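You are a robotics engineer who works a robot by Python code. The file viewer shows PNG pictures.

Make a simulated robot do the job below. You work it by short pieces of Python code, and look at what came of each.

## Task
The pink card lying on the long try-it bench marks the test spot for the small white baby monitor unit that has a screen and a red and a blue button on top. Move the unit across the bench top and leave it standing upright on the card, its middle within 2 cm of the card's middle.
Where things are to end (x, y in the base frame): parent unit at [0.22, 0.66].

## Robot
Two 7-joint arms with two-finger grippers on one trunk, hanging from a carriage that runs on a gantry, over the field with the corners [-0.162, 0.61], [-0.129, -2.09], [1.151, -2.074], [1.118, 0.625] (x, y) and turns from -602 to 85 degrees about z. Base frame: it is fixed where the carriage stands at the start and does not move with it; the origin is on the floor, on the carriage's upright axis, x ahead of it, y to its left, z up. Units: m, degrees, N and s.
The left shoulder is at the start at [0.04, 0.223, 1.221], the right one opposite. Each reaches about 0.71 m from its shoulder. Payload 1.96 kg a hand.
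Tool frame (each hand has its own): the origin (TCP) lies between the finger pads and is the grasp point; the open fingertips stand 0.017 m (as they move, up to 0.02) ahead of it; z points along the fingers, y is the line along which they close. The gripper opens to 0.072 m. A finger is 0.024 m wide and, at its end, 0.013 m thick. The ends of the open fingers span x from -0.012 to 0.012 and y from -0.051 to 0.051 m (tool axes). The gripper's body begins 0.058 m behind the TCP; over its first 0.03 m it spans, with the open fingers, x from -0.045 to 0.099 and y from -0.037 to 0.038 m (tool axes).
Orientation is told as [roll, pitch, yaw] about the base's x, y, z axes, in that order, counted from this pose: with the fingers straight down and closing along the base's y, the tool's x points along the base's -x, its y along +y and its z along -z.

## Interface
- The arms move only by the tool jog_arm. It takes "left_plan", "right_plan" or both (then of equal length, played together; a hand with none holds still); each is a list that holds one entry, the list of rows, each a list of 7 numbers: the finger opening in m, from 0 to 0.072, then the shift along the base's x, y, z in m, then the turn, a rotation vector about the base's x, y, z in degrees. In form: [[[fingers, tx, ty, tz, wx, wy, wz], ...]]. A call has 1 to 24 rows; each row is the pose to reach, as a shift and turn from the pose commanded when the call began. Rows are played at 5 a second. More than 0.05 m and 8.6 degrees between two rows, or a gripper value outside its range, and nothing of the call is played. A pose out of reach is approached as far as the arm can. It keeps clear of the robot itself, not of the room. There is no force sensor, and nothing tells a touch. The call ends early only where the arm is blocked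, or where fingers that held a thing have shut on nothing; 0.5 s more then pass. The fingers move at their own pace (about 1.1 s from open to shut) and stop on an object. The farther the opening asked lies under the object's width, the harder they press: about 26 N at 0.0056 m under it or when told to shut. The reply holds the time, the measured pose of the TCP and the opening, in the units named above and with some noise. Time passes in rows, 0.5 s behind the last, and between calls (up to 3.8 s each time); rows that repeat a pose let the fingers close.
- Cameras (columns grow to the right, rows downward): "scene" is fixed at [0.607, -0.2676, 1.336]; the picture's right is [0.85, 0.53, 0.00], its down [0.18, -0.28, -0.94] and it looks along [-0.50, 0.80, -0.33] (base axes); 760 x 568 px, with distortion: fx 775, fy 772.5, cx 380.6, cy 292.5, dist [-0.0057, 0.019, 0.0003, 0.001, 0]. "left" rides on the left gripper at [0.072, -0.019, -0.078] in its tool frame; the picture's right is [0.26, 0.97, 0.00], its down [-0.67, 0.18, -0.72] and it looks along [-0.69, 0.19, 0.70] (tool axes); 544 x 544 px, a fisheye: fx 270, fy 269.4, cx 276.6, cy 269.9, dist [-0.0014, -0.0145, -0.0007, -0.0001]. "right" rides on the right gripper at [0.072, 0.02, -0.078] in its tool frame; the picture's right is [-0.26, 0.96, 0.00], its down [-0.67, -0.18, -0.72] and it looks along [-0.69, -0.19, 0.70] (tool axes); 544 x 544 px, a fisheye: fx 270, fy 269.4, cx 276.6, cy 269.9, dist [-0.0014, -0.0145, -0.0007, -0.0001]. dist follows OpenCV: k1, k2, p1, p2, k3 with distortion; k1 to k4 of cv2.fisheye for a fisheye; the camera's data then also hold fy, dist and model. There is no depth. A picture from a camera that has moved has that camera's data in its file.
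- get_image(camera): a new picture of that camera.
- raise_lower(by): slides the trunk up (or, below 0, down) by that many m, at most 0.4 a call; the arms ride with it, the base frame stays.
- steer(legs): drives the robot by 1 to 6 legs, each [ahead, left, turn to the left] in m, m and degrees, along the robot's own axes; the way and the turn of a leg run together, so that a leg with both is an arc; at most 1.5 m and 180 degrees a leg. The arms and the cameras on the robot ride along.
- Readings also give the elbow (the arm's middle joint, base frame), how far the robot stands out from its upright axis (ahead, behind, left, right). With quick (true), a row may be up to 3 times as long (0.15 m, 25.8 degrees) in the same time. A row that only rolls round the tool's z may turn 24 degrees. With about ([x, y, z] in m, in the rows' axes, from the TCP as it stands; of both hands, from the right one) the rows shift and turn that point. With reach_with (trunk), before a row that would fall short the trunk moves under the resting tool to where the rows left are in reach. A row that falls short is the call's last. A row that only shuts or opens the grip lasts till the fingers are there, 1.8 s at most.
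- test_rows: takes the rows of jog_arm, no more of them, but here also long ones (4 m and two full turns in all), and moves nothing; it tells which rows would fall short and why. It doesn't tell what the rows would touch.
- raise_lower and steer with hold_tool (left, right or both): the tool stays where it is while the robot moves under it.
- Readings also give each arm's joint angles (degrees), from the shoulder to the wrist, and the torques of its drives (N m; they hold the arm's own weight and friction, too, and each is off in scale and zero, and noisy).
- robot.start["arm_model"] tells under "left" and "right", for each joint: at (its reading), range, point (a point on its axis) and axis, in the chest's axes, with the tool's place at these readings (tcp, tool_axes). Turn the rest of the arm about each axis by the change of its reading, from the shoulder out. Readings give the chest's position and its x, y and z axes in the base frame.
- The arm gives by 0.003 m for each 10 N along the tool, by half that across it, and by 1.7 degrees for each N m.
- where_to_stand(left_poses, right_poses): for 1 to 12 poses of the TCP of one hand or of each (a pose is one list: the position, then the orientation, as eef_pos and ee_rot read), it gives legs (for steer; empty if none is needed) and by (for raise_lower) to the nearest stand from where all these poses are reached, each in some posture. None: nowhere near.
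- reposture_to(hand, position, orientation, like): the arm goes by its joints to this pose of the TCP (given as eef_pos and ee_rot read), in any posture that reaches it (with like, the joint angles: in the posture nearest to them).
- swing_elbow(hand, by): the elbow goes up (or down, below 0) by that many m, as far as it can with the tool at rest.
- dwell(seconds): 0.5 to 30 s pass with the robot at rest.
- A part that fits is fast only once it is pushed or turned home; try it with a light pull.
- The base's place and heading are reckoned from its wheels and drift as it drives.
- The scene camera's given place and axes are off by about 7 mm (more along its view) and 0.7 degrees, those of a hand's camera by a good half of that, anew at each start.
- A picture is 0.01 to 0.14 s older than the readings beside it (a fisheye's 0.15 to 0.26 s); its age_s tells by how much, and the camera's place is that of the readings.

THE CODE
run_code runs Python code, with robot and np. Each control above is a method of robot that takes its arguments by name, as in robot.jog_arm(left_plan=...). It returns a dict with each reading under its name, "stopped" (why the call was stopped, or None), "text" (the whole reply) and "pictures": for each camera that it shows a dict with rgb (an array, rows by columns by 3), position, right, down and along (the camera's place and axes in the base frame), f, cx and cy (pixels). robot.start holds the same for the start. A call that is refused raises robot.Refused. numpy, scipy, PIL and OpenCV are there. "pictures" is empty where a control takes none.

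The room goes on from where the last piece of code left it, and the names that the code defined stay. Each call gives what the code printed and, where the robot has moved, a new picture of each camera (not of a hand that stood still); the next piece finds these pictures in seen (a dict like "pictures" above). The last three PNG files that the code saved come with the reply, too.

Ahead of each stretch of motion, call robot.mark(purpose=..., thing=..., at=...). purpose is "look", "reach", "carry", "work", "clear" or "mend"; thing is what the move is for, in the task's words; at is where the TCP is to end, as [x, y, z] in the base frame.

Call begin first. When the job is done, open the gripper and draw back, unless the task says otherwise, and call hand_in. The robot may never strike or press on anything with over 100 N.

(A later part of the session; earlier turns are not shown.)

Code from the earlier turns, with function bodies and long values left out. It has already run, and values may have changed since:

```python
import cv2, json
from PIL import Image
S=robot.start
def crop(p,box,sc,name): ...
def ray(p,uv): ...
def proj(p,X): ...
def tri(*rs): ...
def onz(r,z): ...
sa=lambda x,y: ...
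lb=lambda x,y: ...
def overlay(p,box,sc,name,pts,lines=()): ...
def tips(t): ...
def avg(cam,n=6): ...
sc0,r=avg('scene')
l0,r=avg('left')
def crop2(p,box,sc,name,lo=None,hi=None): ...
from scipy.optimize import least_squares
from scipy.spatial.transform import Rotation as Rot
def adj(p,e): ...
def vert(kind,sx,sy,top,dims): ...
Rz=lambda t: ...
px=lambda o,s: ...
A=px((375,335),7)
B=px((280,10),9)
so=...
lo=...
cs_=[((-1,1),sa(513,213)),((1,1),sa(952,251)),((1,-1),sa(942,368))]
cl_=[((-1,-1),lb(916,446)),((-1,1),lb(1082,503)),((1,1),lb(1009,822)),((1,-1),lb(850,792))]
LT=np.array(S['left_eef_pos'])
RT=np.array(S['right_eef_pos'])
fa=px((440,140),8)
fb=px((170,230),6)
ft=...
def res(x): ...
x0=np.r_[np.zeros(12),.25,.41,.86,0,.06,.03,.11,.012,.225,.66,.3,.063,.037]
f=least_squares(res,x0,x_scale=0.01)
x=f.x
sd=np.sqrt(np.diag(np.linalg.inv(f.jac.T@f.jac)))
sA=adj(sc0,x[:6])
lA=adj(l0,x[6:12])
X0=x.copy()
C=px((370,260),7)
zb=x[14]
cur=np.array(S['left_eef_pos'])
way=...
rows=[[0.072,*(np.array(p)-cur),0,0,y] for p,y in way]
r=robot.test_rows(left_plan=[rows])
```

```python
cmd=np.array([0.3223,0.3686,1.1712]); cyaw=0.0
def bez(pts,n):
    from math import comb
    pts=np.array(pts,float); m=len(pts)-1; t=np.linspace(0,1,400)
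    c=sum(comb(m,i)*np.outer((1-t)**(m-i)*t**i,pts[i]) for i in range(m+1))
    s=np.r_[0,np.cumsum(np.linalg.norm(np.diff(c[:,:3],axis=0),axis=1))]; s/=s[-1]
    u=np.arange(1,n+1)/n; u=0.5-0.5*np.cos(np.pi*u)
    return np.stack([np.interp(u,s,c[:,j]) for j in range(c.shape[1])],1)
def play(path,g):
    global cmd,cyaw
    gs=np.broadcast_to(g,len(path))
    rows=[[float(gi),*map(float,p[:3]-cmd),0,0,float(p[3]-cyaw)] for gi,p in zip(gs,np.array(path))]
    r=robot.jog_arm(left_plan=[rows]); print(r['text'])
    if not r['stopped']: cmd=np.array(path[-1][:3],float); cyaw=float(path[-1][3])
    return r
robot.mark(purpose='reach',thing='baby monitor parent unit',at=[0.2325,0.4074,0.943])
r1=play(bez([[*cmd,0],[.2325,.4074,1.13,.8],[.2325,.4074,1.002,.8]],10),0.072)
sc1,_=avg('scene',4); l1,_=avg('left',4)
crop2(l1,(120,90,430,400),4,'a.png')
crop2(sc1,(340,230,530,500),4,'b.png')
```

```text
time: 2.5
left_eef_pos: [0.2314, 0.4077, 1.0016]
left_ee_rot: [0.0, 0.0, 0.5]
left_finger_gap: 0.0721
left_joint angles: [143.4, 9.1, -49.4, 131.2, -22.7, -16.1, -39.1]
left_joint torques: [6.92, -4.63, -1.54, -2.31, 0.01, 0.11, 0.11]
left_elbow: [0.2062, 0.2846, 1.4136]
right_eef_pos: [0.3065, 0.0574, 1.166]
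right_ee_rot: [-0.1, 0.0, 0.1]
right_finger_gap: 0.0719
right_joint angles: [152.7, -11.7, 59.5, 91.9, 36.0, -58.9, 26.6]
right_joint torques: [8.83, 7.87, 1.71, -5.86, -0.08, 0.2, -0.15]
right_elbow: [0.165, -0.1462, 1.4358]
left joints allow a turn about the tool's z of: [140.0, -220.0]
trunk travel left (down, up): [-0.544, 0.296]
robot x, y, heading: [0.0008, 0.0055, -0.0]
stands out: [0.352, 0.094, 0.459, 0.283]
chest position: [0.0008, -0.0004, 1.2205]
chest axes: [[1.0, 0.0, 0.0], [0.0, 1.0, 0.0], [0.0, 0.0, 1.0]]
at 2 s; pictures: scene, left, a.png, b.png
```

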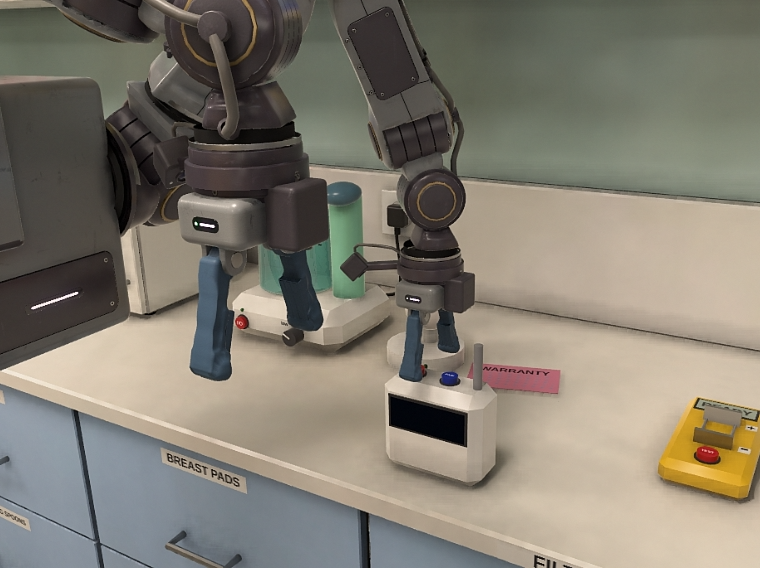

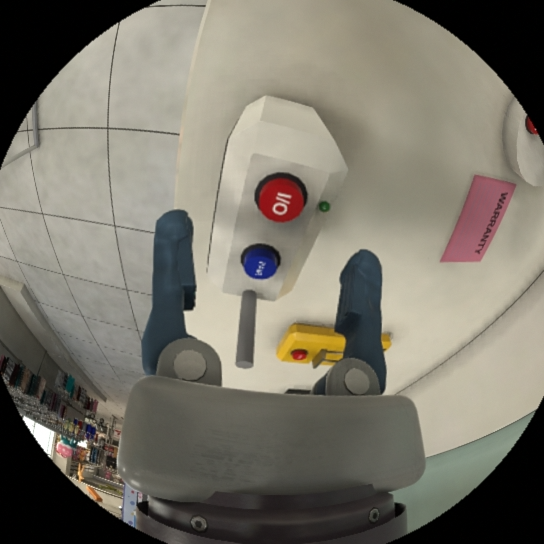

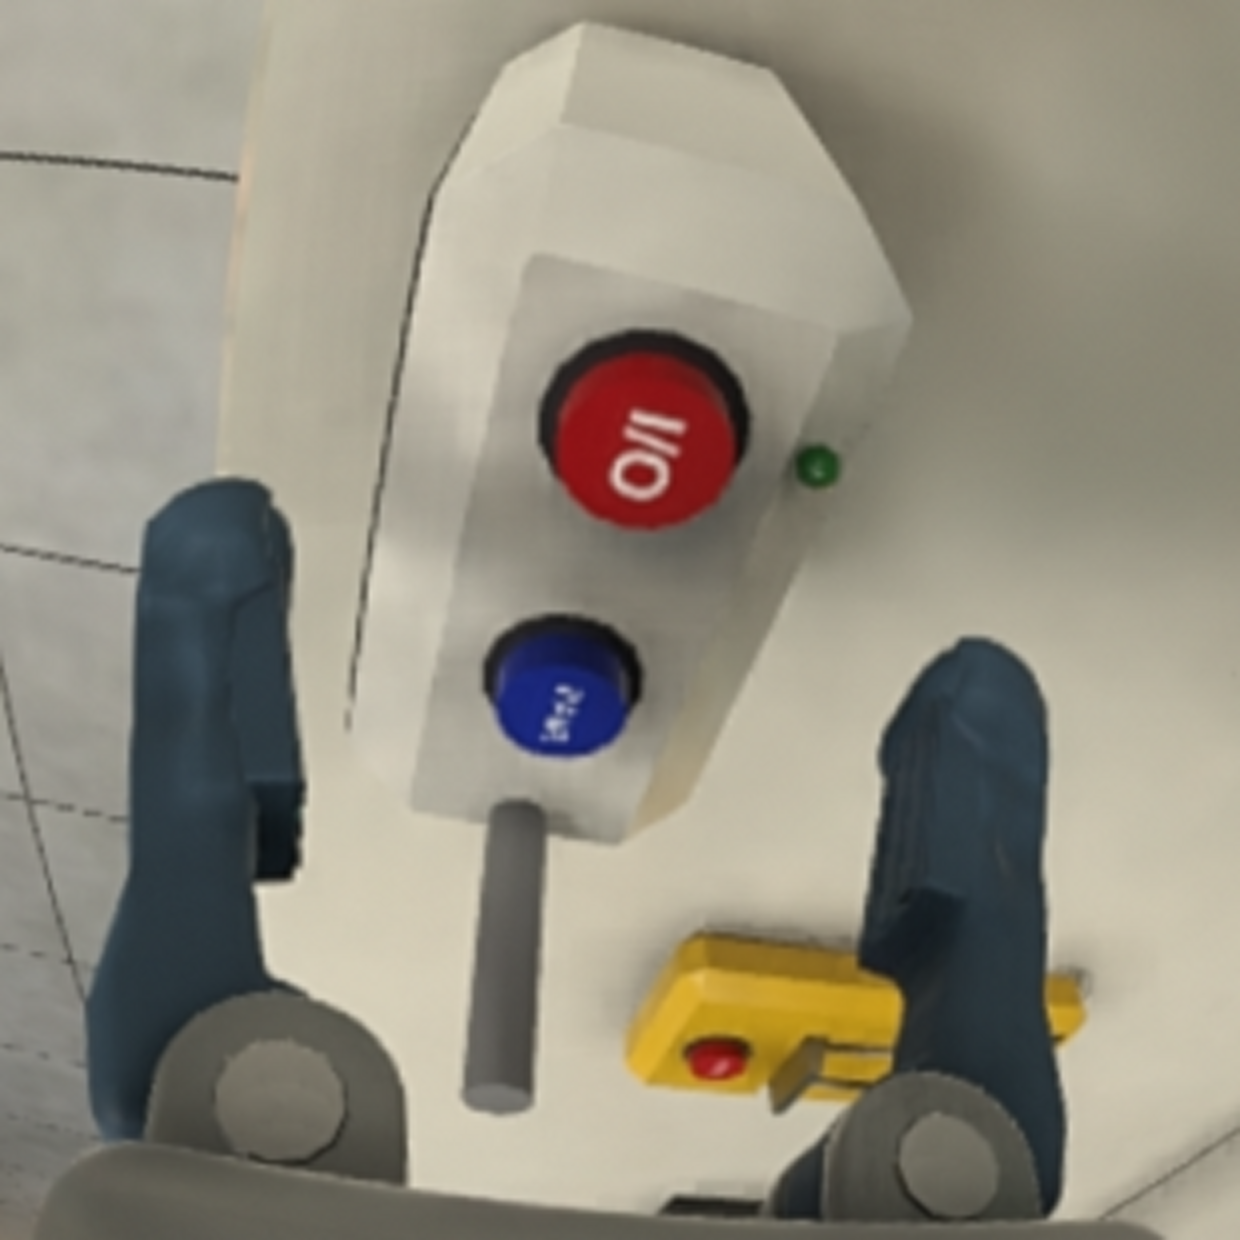

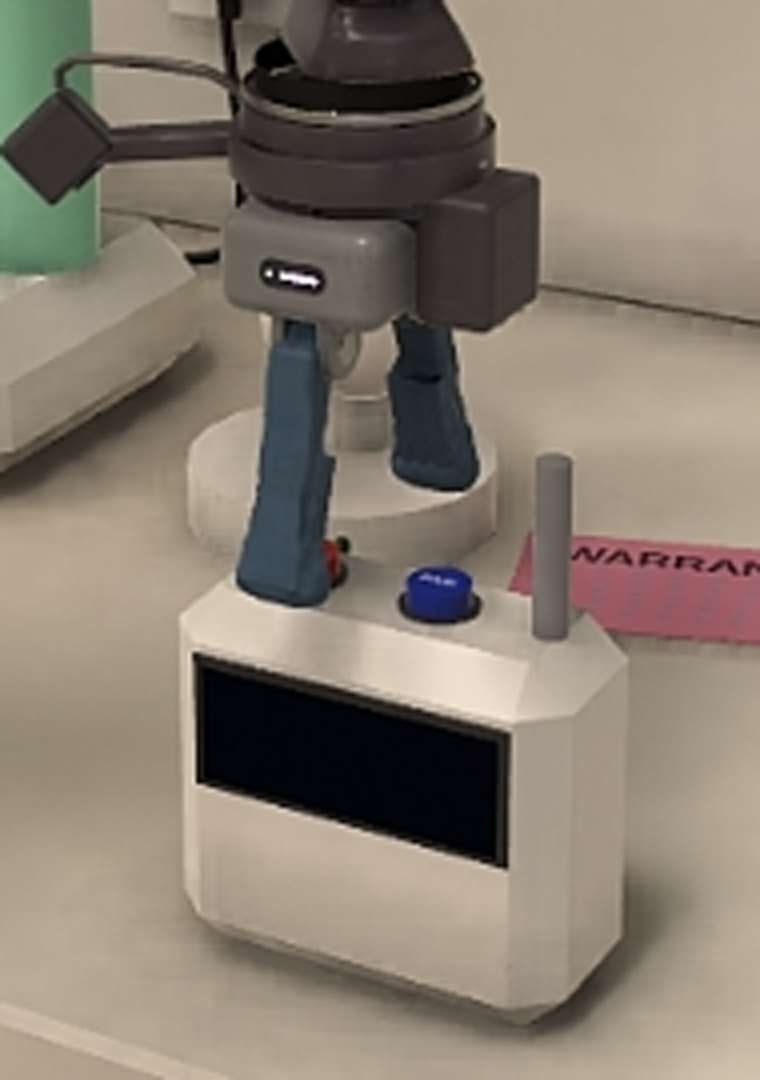

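```python
D=px((120,90),4);E=px((340,230),4)
lo1=[(('z',-1,-1,1),D(534,253)),(('z',-1,1,1),D(838,332)),(('z',1,-1,1),D(411,808)),(('z',1,1,1),D(622,843)),(('x',-1,-1,1),D(561,122)),(('x',-1,-1,0),D(582,22)),(('x',-1,1,0),D(772,68)),(('y',-1,1,1),D(912,318)),(('y',-1,-1,0),D(505,66)),(('y',1,1,1),D(690,800)),(('y',-1,-1,1),D(437,195))]
a=l1['rgb'].astype(float); m=cv2.resize((a[...,0]-a[...,1])[160:280,425:535],None,fx=8,fy=8,interpolation=cv2.INTER_CUBIC)>28
cn=max(cv2.findContours(m.astype(np.uint8),cv2.RETR_EXTERNAL,cv2.CHAIN_APPROX_NONE)[0],key=cv2.contourArea)
ap=cv2.approxPolyDP(cn,40,True)[:,0]; cc=(ap+0.5)/8-0.5+[425,160]; print(cc)
near=lambda q:cc[np.argmin(np.linalg.norm(cc-q,axis=1))]
cl1=[((-1,-1),near((474,175))),((-1,1),near((516,184))),((1,1),near((481,261))),((1,-1),near((441,261)))]
T1=np.array(r1['left_eef_pos']); R1=Rz(np.radians(r1['left_ee_rot'][2]))
print(l1['position'],l1['right'],l1['along'])
camT=dict(l1); camT.update(position=np.array([-.072,-.019,.078]),right=l0['right'],down=l0['down'],along=l0['along'])
sym=[(D(280,1100),D(948,1165)),(D(297,878),D(862,966)),(D(303,783),D(908,886))]
ft1=[(T1+[0,-.0445,-.015],E(283,585)),(T1+[0,.0445,-.015],E(435,472))]
def res2(x):
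    r=list(res(x[:25])); ux,uy,zb,yaw=x[12:16]; dims=x[16:20]; cx,cy,cyw,ca,cb=x[20:25]
    l=adj(adj(l1,x[25:31]),x[6:12]); s=adj(sc0,x[:6])
    for k,uv in lo1: r+=list((proj(l,Rz(yaw)@vert(*k,dims)+[ux,uy,zb])[0]-uv)/0.7)
    for k,uv in cl1: r+=list((proj(l,Rz(cyw)@np.array([k[0]*ca,k[1]*cb,0.001])+[cx,cy,zb])[0]-uv)/0.7)
    for X,uv in ft1: r+=list((proj(s,X)[0]-uv)/2)
    r+=list(x[25:28]/.0008)+list(x[28:31]/np.radians(.15))
    ct=adj(camT,x[6:12])
    for i,(a,b) in enumerate(sym):
        q=x[31+3*i:34+3*i]; r+=list((proj(ct,q*[1,-1,1])[0]-a)/1.)+list((proj(ct,q)[0]-b)/1.)
    return np.array(r)
f=least_squares(res2,np.r_[X0,np.zeros(6),-.015,.02,.055,.008,.032,.02,-.008,.032,.02],x_scale=0.01); x=f.x; sd=np.sqrt(np.diag(np.linalg.inv(f.jac.T@f.jac)))
print(x[:6],x[6:12]);print('unit',x[12:16],sd[12:16],'dims',x[16:20]);print('card',x[20:25],sd[20:25]);print(x[25:31],x[31:]);print(np.round(f.fun,1))
X1=x.copy(); sA=adj(sc0,x[:6]); lA=adj(l0,x[6:12]); lB=adj(adj(l1,x[25:31]),x[6:12])
print('antenna top',tri(ray(sA,sa(542,124)),ray(lA,lb(298,629)),ray(lB,D(498,1098))))
print('red top',tri(ray(sA,sa(229,236)),ray(lA,lb(378,246)),ray(lB,D(645,452))))
```

```text
[[514.5625 183.8125]
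 [474.0625 174.9375]
 [440.4375 261.8125]
 [480.4375 260.6875]]
[0.1579 0.3885 1.0795] [-0.2711  0.9625 -0.0006] [ 0.6886  0.1935 -0.6988]
[-0.0034 -0.002  -0.007  -0.0009 -0.0099  0.0148] [ 0.0004 -0.0028 -0.0026  0.0036  0.0076 -0.0011]
unit [0.2446 0.4087 0.8562 0.0174] [0.0016 0.0024 0.002  0.0039] dims [0.0602 0.0303 0.1111 0.0123]
card [0.2247 0.668  0.3185 0.0637 0.0379] [0.002  0.0034 0.0062 0.0004 0.0005]
[ 0.0002  0.0004 -0.0002  0.0009  0.0008 -0.0006] [-0.0083  0.0244  0.0498  0.0062  0.0277  0.0222 -0.0042  0.028   0.0196]
[-2.4  0.3  0.8  0.1  1.2 -0.7  0.2 -0.6  1.   0.8 -1.5  0.3  0.7 -0.1
  0.7  0.2 -0.2 -1.7  0.2  0.2 -0.1 -0.2  0.2 -0.1 -0.8  0.6  0.   0.1
 -0.2 -0.3  0.3  0.3 -0.3 -0.8 -0.7 -0.  -0.6  0.8 -1.5 -0.5  0.3  0.2
  0.2  0.2  1.   0.9 -1.1 -0.5  1.9 -1.6  0.   0.5 -0.1  0.4  0.3  0.
 -0.2  0.7 -0.2  0.4  0.7 -0.3  0.7  0.7 -0.5 -0.4 -0.2 -0.5  0.1  0.4
  0.4  0.2 -0.7 -0.4 -0.9 -0.1 -1.1  1.7  0.1 -0.9 -0.9  0.7  1.4 -0.2
 -1.7 -0.5  0.9 -0.1 -0.1 -0.2  0.3  0.3  0.3  0.1  1.3 -0.2 -0.4  0.9
  0.4  0.4  0.5  0.1 -0.2  0.2 -0.4  0.4  0.1 -0.5  1.  -0.2 -0.8 -0.4
 -0.8 -0.8 -0.9  0.  -0.2 -0.4  0.3  0.5 -0.3  0.3  0.3 -0.2  0.  -0.2
 -0.   0.2 -0.   0.2  0.  -0.2 -0.   0.1  0.  -0.2]
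antenna top (array([0.2896, 0.4089, 1.0181]), [0.0004, 0.0005, 0.0002])
red top (array([0.2143, 0.4078, 0.9752]), [0.0001, 0.0002, 0.0002])
at 2 s; pictures: none, as the robot has not moved
```

```python
G=[.2330,.4080,.947,1.1]
robot.mark(purpose='reach',thing='baby monitor parent unit',at=G[:3])
p=bez([[*cmd,cyaw],G],6)
r2=play(np.vstack([p,G]),[0.072]*6+[0.048])
sc2,_=avg('scene',4); l2,_=avg('left',4)
crop2(l2,(120,90,430,400),4,'a.png')
crop2(sc2,(340,230,530,500),4,'b.png')
```

```text
time: 4.5
left_eef_pos: [0.2331, 0.4084, 0.9547]
left_ee_rot: [-0.1, -0.2, 0.8]
left_finger_gap: 0.0721
left_joint angles: [134.7, 15.1, -44.4, 128.2, -22.1, -8.1, -38.0]
left_joint torques: [3.07, -1.2, -0.65, -2.89, 0.53, 1.24, 0.1]
left_elbow: [0.2299, 0.31, 1.3762]
right_eef_pos: [0.3067, 0.0576, 1.1654]
right_ee_rot: [0.0, 0.0, 0.1]
right_finger_gap: 0.0719
right_joint angles: [152.6, -11.8, 59.5, 92.0, 36.0, -58.8, 26.7]
right_joint torques: [9.65, 8.43, 1.71, -5.9, -0.06, 0.16, -0.17]
right_elbow: [0.1699, -0.1461, 1.4364]
left joints allow a turn about the tool's z of: [140.0, -220.0]
trunk travel left (down, up): [-0.544, 0.296]
robot x, y, heading: [0.0008, 0.0055, -0.0]
stands out: [0.352, 0.094, 0.459, 0.282]
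chest position: [0.0004, 0.0008, 1.2218]
chest axes: [[1.0, 0.0, 0.0002], [0.0, 1.0, 0.0006], [-0.0002, -0.0006, 1.0]]
at 5 s; pictures: scene, left, a.png, b.png
```

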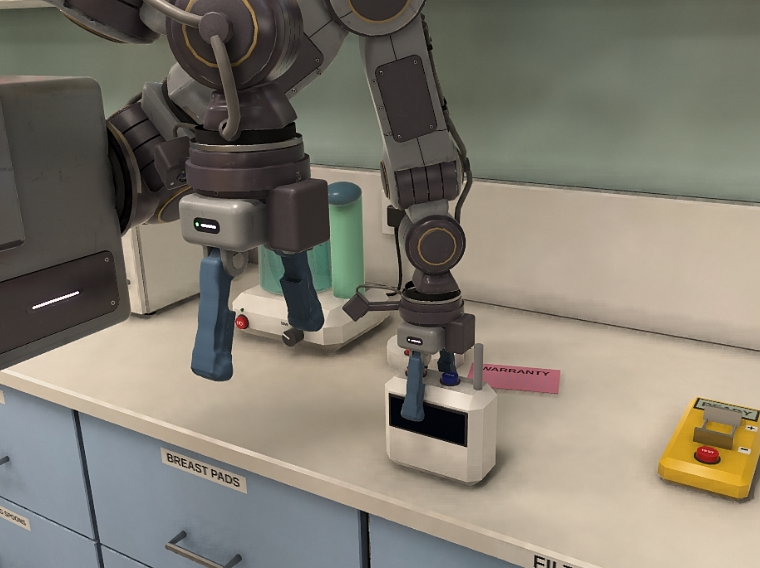

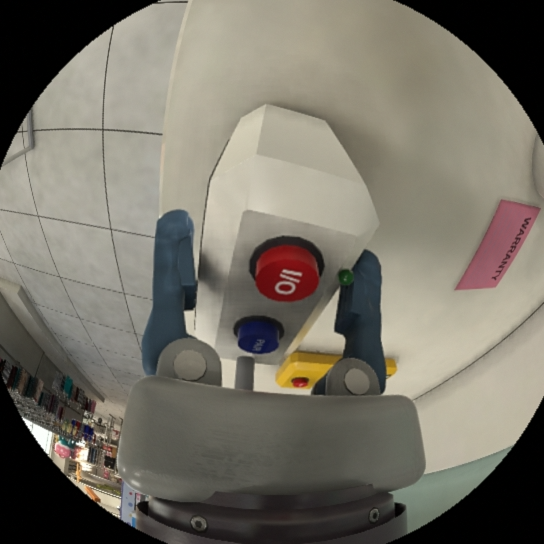

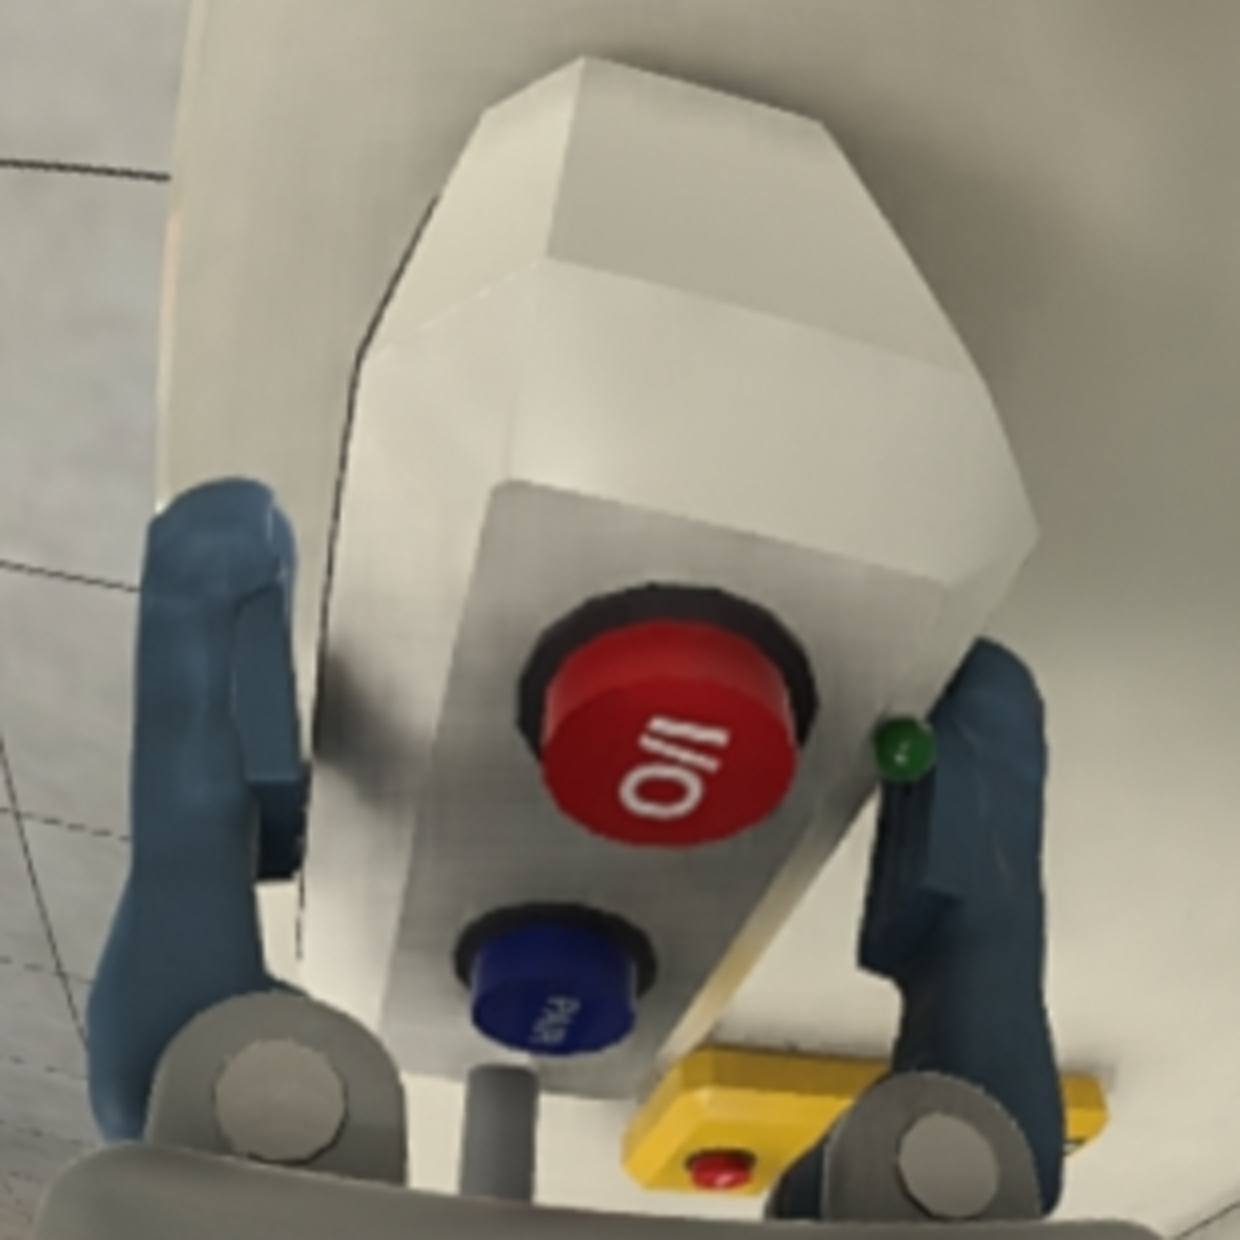

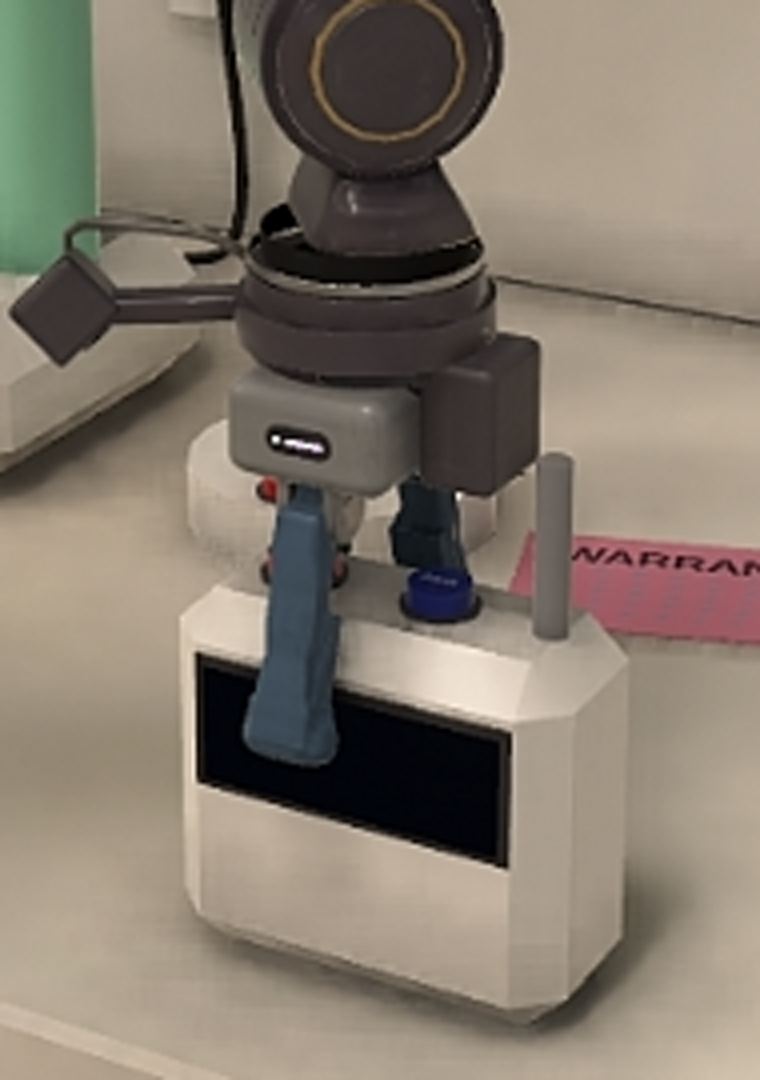

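```python
print(r2['stopped'],cmd,cyaw)
g=robot.get_image(camera='left'); print({k:v for k,v in g.items() if k!='pictures'})
M=S['arm_model']['left']
def fk(q):
    R=np.eye(3);t=np.zeros(3);pts=[];ax=[]
    for i in range(7):
        p=R@np.array(M['point'][i])+t; a=R@np.array(M['axis'][i]); a/=np.linalg.norm(a); pts.append(p);ax.append(a)
        Q=Rot.from_rotvec(a*np.radians(q[i]-M['at'][i])).as_matrix(); R=Q@R; t=Q@(t-p)+p
    return np.array(pts),np.array(ax),R@np.array(M['tcp'])+t
def jac(q):
    p,a,t=fk(q); return np.hstack([np.cross(a,t-p),a])
def gcols(q):
    p,a,t=fk(q); up=np.array([0,0,1.])
    return np.array([[np.cross(a[i],X-p[i])@up if i<n else 0 for X,n in ((p[3],3),(p[5],5))] for i in range(7)])
Aq=np.vstack([gcols(r['left_joint angles']) for r in (S,r1)]); bq=np.r_[S['left_joint torques'],r1['left_joint torques']]
w=np.linalg.lstsq(Aq,bq,rcond=None)[0]; print(w,bq-Aq@w)
dt=np.array(r2['left_joint torques'])-gcols(r2['left_joint angles'])@w; J=jac(r2['left_joint angles'])
print(dt); print('wrench',np.linalg.lstsq(J,-dt,rcond=None)[:2]); F=np.linalg.lstsq(J[:,:3],-dt,rcond=None)[0]; print('force only',F,J[:,:3]@F+dt)
sc2,_=avg('scene',6); l2,_=avg('left',6)
crop2(sc2,(390,305,500,430),9,'a.png',0,200)
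d=np.abs(l2['rgb'].astype(int)-l1['rgb']).astype(np.uint8)
crop2({'rgb':np.dstack([l1['rgb'][...,0],l2['rgb'][...,0],l2['rgb'][...,0]])},(130,190,410,410),4,'b.png',0,160)
crop2({'rgb':np.dstack([sc0['rgb'][...,0],sc2['rgb'][...,0],sc2['rgb'][...,0]])},(370,320,520,500),6,'c.png')
print(l2['position'])
```

```text
None [0.233 0.408 0.947] 1.1
{'stopped': None, 'text': 'taken', 'taken': ''}
[14.7035 23.0937] [-0.3553  0.1133 -0.0163 -0.2768 -0.049   0.      0.05    0.0581 -0.4663
  0.4281 -0.0249  0.0114  0.11    0.11  ]
[-4.1392  2.7029  1.2798 -1.431   0.5408  1.24    0.1   ]
wrench (array([-5.6025, -5.7899, 28.2442, -0.0576, -0.232 , -0.1125]), array([0.0059]))
force only [-4.842  -6.0071 28.2548] [ 0.0043 -0.0196  0.0642 -0.0268  0.1042 -0.0688  0.1006]
[0.1605 0.386  1.0348]
at 5 s; pictures: a.png, b.png, c.png
```

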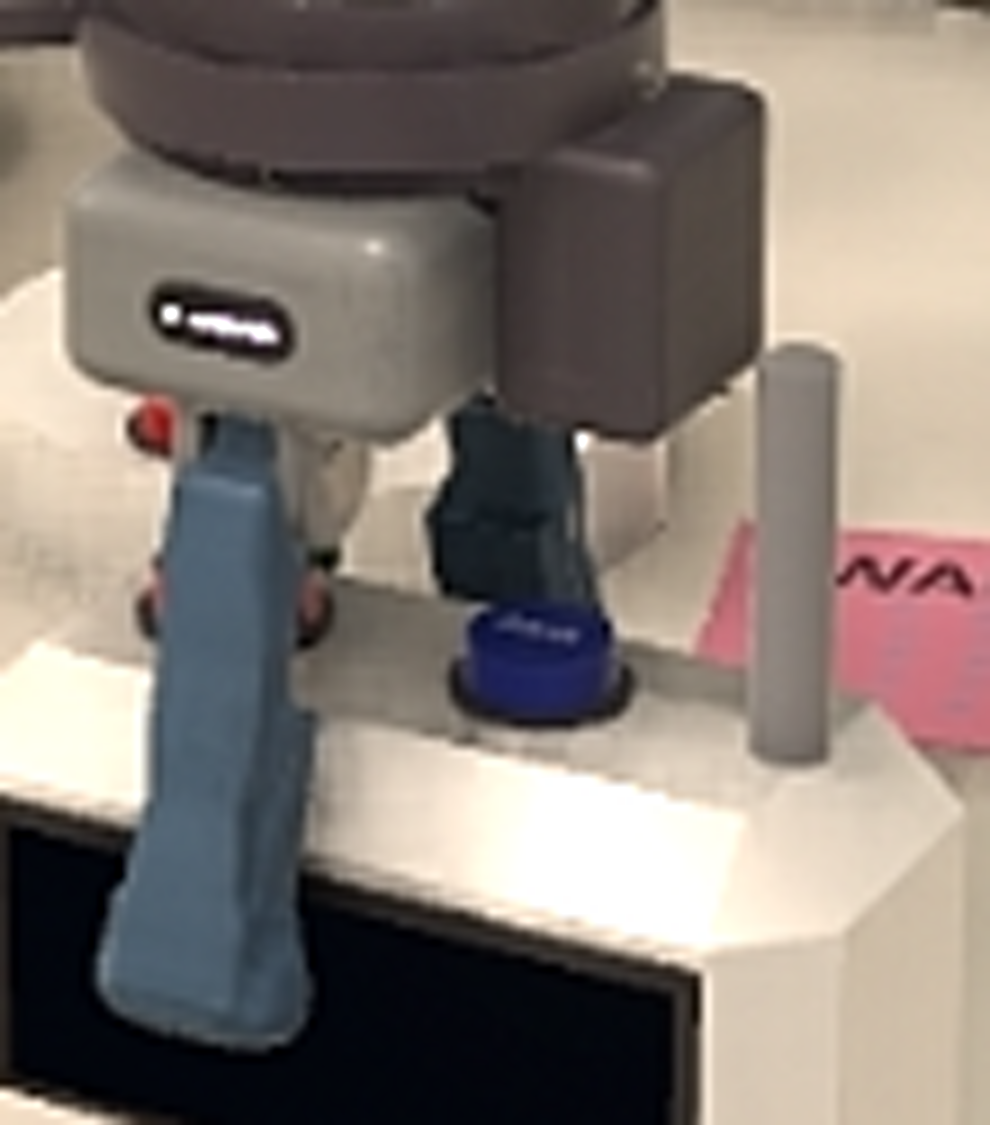

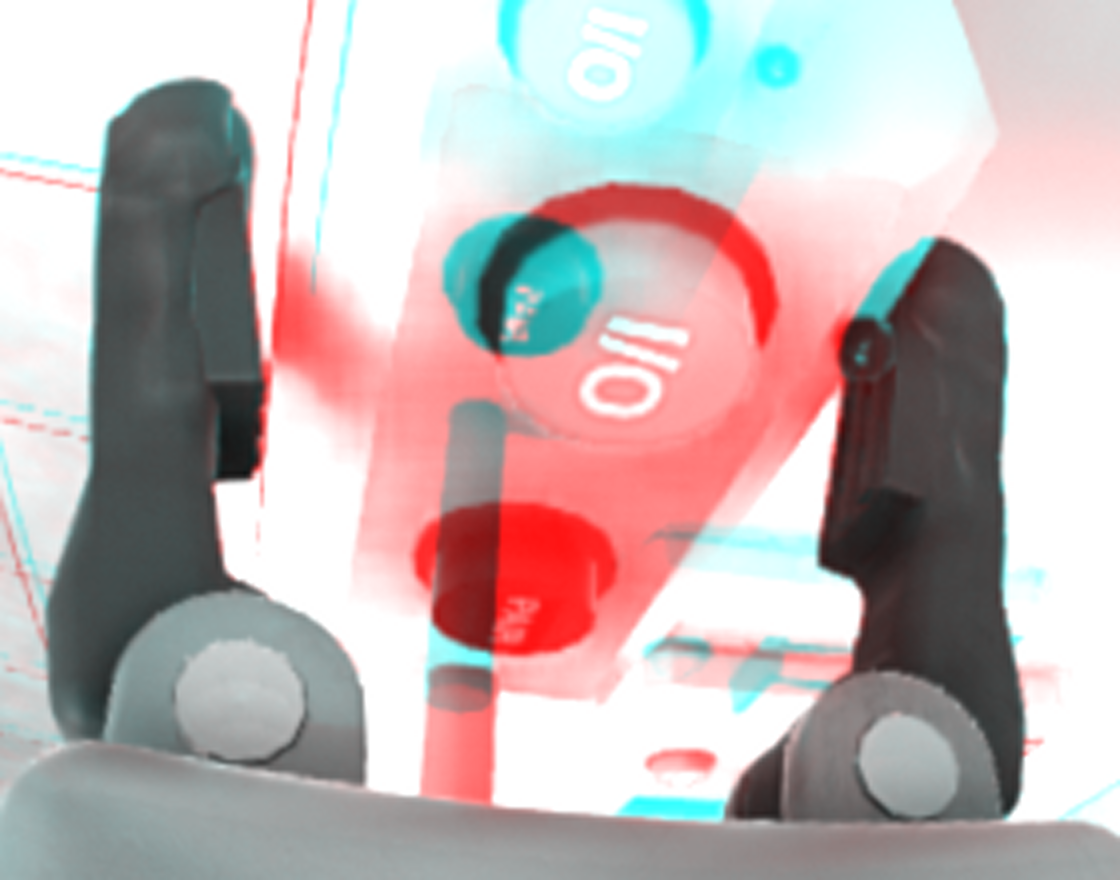

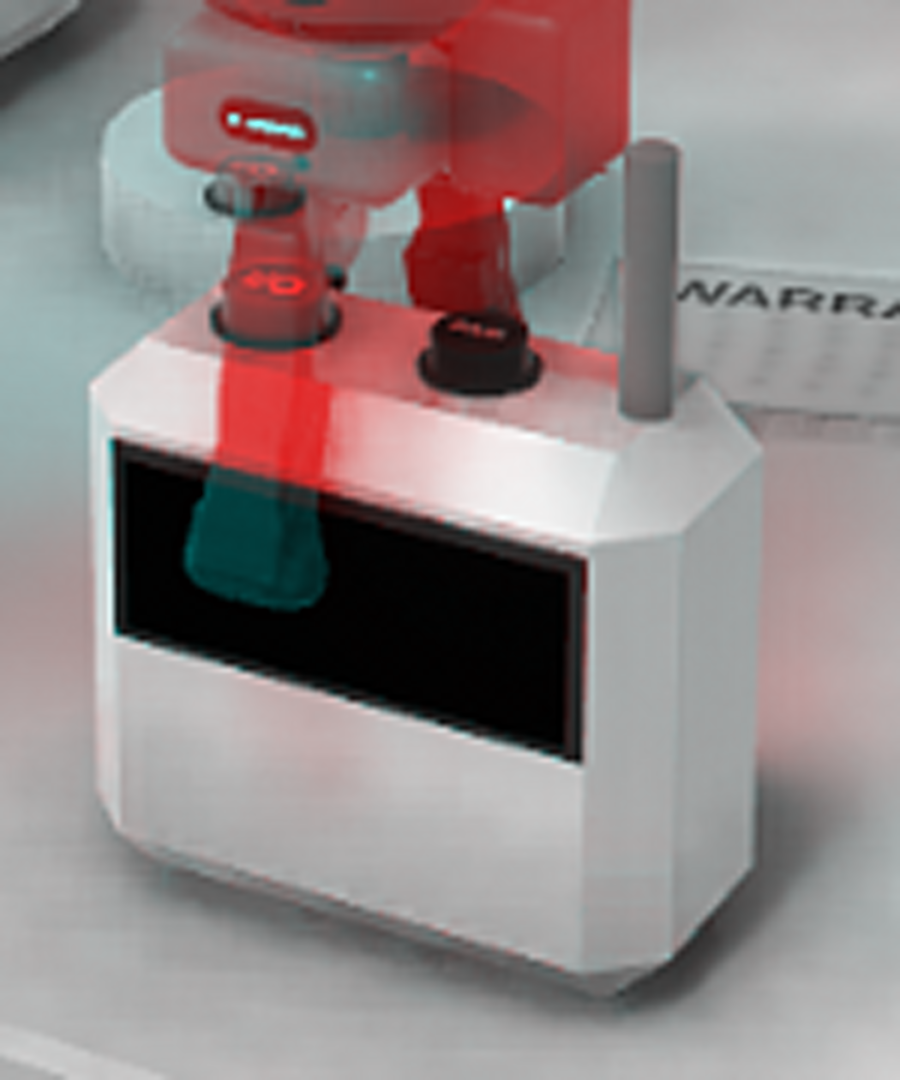

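```python
robot.mark(purpose='carry',thing='baby monitor parent unit',at=[0.213,0.661,0.956])
r3=play(bez([[*cmd,cyaw],[.233,.408,.972,cyaw],[.233,.412,.980,cyaw]],5),0.048)
sc3,_=avg('scene',4); l3,_=avg('left',4)
def wrench(r):
    dt=np.array(r['left_joint torques'])-gcols(r['left_joint angles'])@w
    return np.linalg.lstsq(jac(r['left_joint angles'])[:,:3],-dt,rcond=None)[0]
print(wrench(r3))
crop2({'rgb':np.dstack([l2['rgb'][...,1],l3['rgb'][...,1],l3['rgb'][...,1]])},(120,90,430,400),3,'a.png')
crop2(sc3,(340,230,530,500),4,'b.png')
```

```text
time: 5.9
left_eef_pos: [0.2318, 0.4112, 0.9782]
left_ee_rot: [-0.2, 0.1, 0.9]
left_finger_gap: 0.0721
left_joint angles: [139.4, 12.6, -47.6, 129.1, -22.3, -12.8, -38.8]
left_joint torques: [8.4, -5.05, -2.54, -2.83, -0.11, -0.07, 0.02]
left_elbow: [0.2156, 0.3018, 1.3978]
right_eef_pos: [0.3052, 0.0577, 1.1668]
right_ee_rot: [-0.1, 0.0, 0.1]
right_finger_gap: 0.0719
right_joint angles: [152.7, -11.7, 59.5, 91.9, 36.0, -58.9, 26.6]
right_joint torques: [8.97, 7.87, 1.68, -5.8, -0.08, 0.2, -0.15]
right_elbow: [0.1676, -0.147, 1.4378]
left joints allow a turn about the tool's z of: [140.0, -220.0]
trunk travel left (down, up): [-0.544, 0.296]
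robot x, y, heading: [0.0008, 0.0055, -0.0]
stands out: [0.352, 0.094, 0.463, 0.283]
chest position: [-0.0008, 0.0005, 1.2207]
chest axes: [[1.0, 0.0, -0.0001], [0.0, 1.0, -0.0001], [0.0001, 0.0001, 1.0]]
[-0.4957 -0.3654 -6.3042]
at 6 s; pictures: scene, left, a.png, b.png
```

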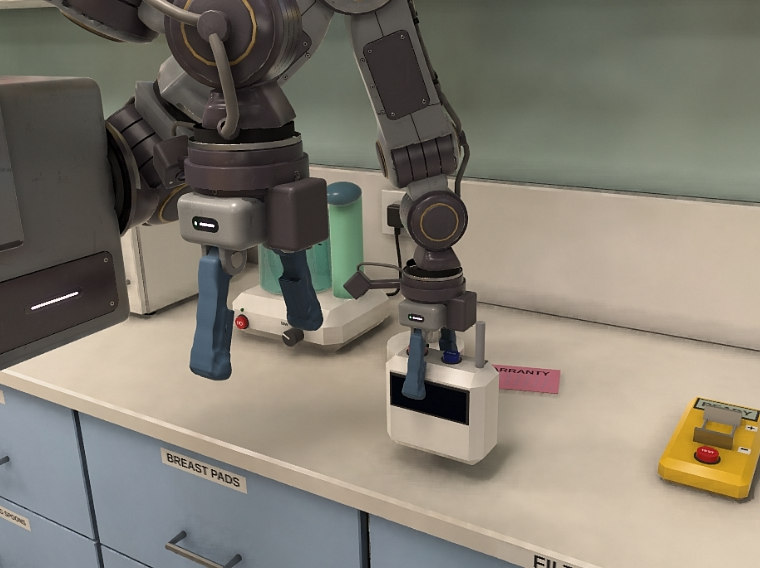

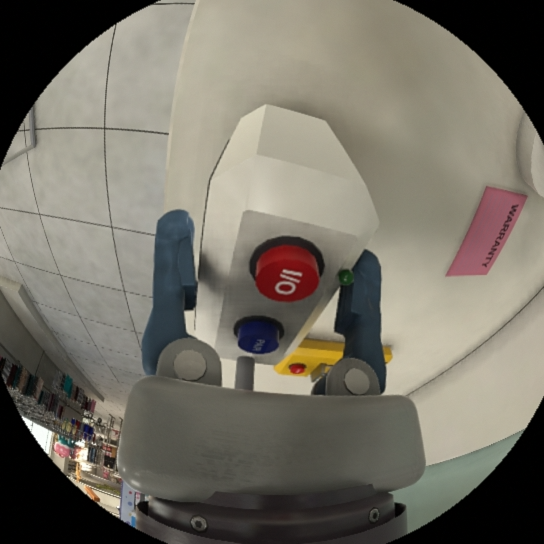

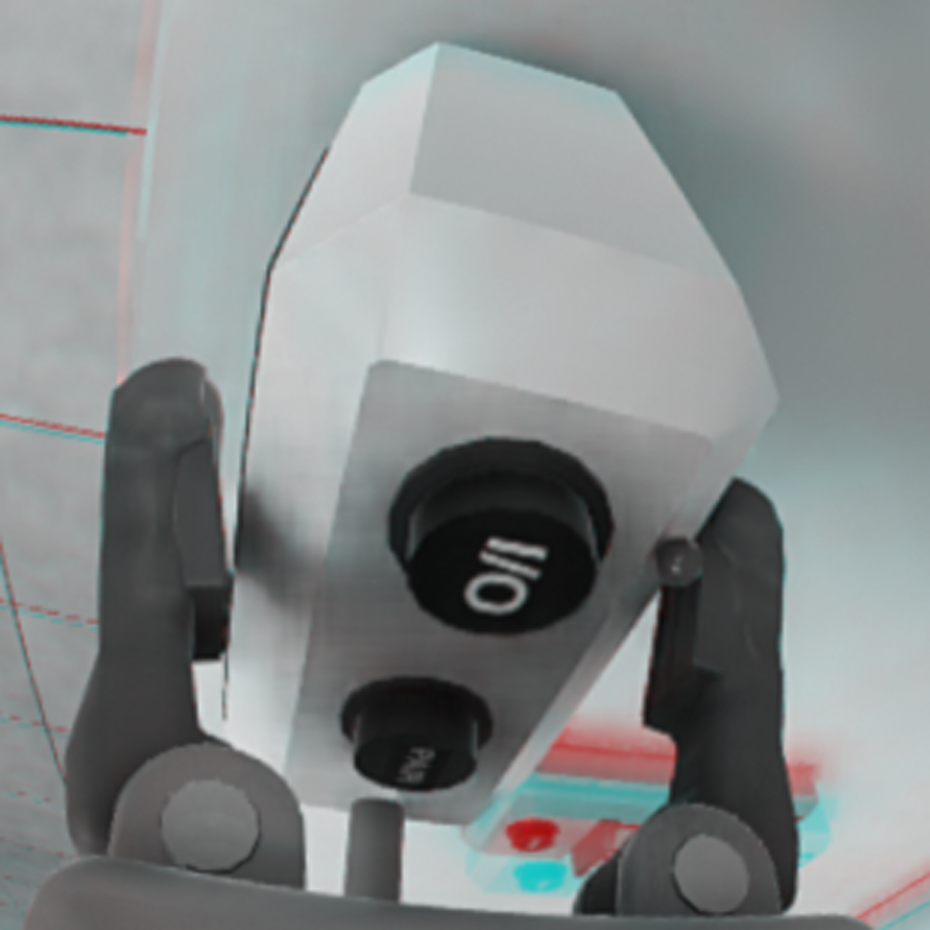

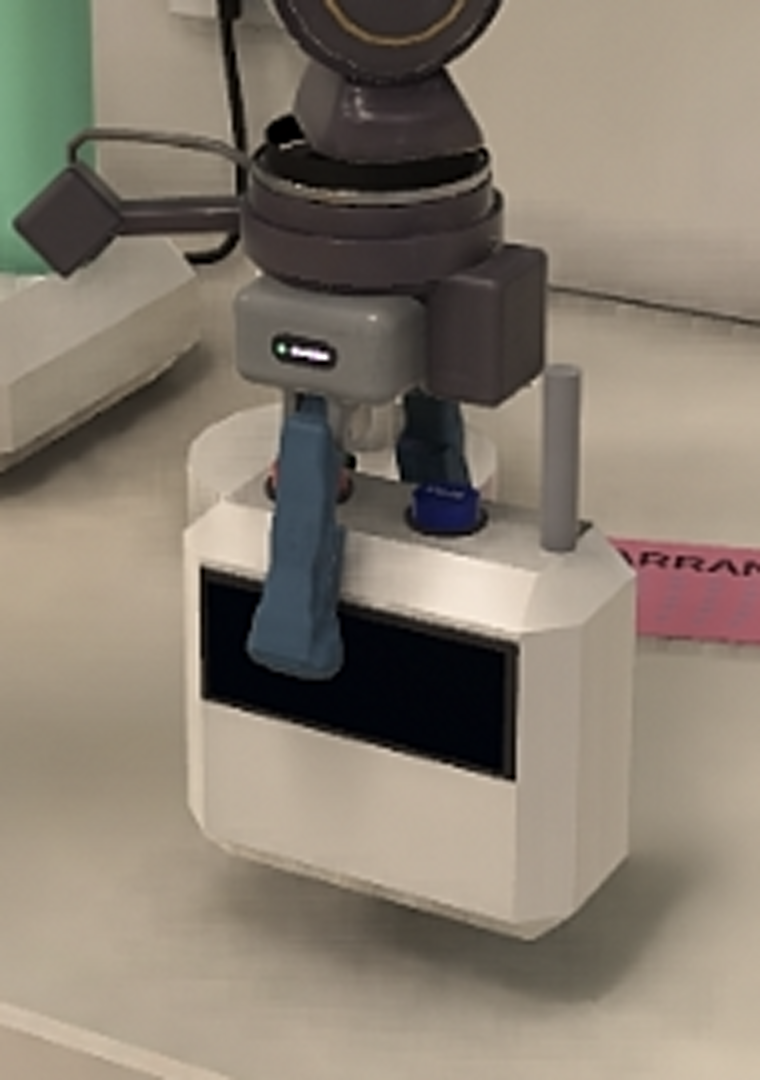

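```python
Pl=[.2135,.6618,.9557,18.2]
robot.mark(purpose='carry',thing='baby monitor parent unit',at=Pl[:3])
p=bez([[*cmd,cyaw],[.236,.50,.990,6],[.222,.64,.990,18.2],[Pl[0],Pl[1],.990,18.2],[Pl[0],Pl[1],.982,18.2],Pl],17)
print(p)
r4=play(p,0.048); print(wrench(r4))
sc4,_=avg('scene',4); l4,_=avg('left',4)
crop2({'rgb':np.dstack([l3['rgb'][...,1],l4['rgb'][...,1],l4['rgb'][...,1]])},(120,60,430,400),3,'a.png')
crop2(sc4,(400,200,600,420),5,'b.png')
```

```text
[[ 0.2331  0.4143  0.9803  1.2294]
 [ 0.2332  0.4211  0.981   1.6263]
 [ 0.2333  0.4323  0.982   2.3073]
 [ 0.2333  0.4474  0.9832  3.2797]
 [ 0.2328  0.4659  0.9845  4.5298]
 [ 0.232   0.4872  0.9857  6.0216]
 [ 0.2308  0.5106  0.9867  7.6999]
 [ 0.2291  0.5352  0.9875  9.4956]
 [ 0.227   0.5603  0.9881 11.3311]
 [ 0.2246  0.5848  0.9883 13.1251]
 [ 0.222   0.6081  0.988  14.7957]
 [ 0.2193  0.6293  0.9868 16.2625]
 [ 0.2165  0.6474  0.9839 17.4368]
 [ 0.2141  0.6594  0.9758 18.1101]
 [ 0.2135  0.6617  0.9649 18.1979]
 [ 0.2135  0.6618  0.958  18.2   ]
 [ 0.2135  0.6618  0.9557 18.2   ]]
time: 9.7
left_eef_pos: [0.2124, 0.6615, 0.9573]
left_ee_rot: [-0.2, 0.0, 18.2]
left_finger_gap: 0.0721
left_joint angles: [129.8, 56.5, -51.0, 62.8, -22.7, -46.4, -33.9]
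left_joint torques: [5.35, -7.79, -0.51, -5.16, -0.13, 0.26, 0.03]
left_elbow: [0.1455, 0.4511, 1.2888]
right_eef_pos: [0.3052, 0.0582, 1.1666]
right_ee_rot: [-0.1, 0.0, 0.1]
right_finger_gap: 0.0719
right_joint angles: [152.7, -11.8, 59.5, 91.9, 36.0, -58.9, 26.6]
right_joint torques: [8.61, 8.14, 1.71, -5.54, -0.09, 0.25, -0.14]
right_elbow: [0.1676, -0.147, 1.4378]
left joints allow a turn about the tool's z of: [200.0, -280.0]
trunk travel left (down, up): [-0.544, 0.296]
robot x, y, heading: [0.0008, 0.0055, -0.0]
stands out: [0.352, 0.094, 0.714, 0.283]
chest position: [-0.0008, 0.0009, 1.2209]
chest axes: [[1.0, 0.0001, -0.0001], [-0.0001, 1.0, 0.0003], [0.0001, -0.0003, 1.0]]
[-1.9476 -2.4832  4.8444]
at 10 s; pictures: scene, left, a.png, b.png
```

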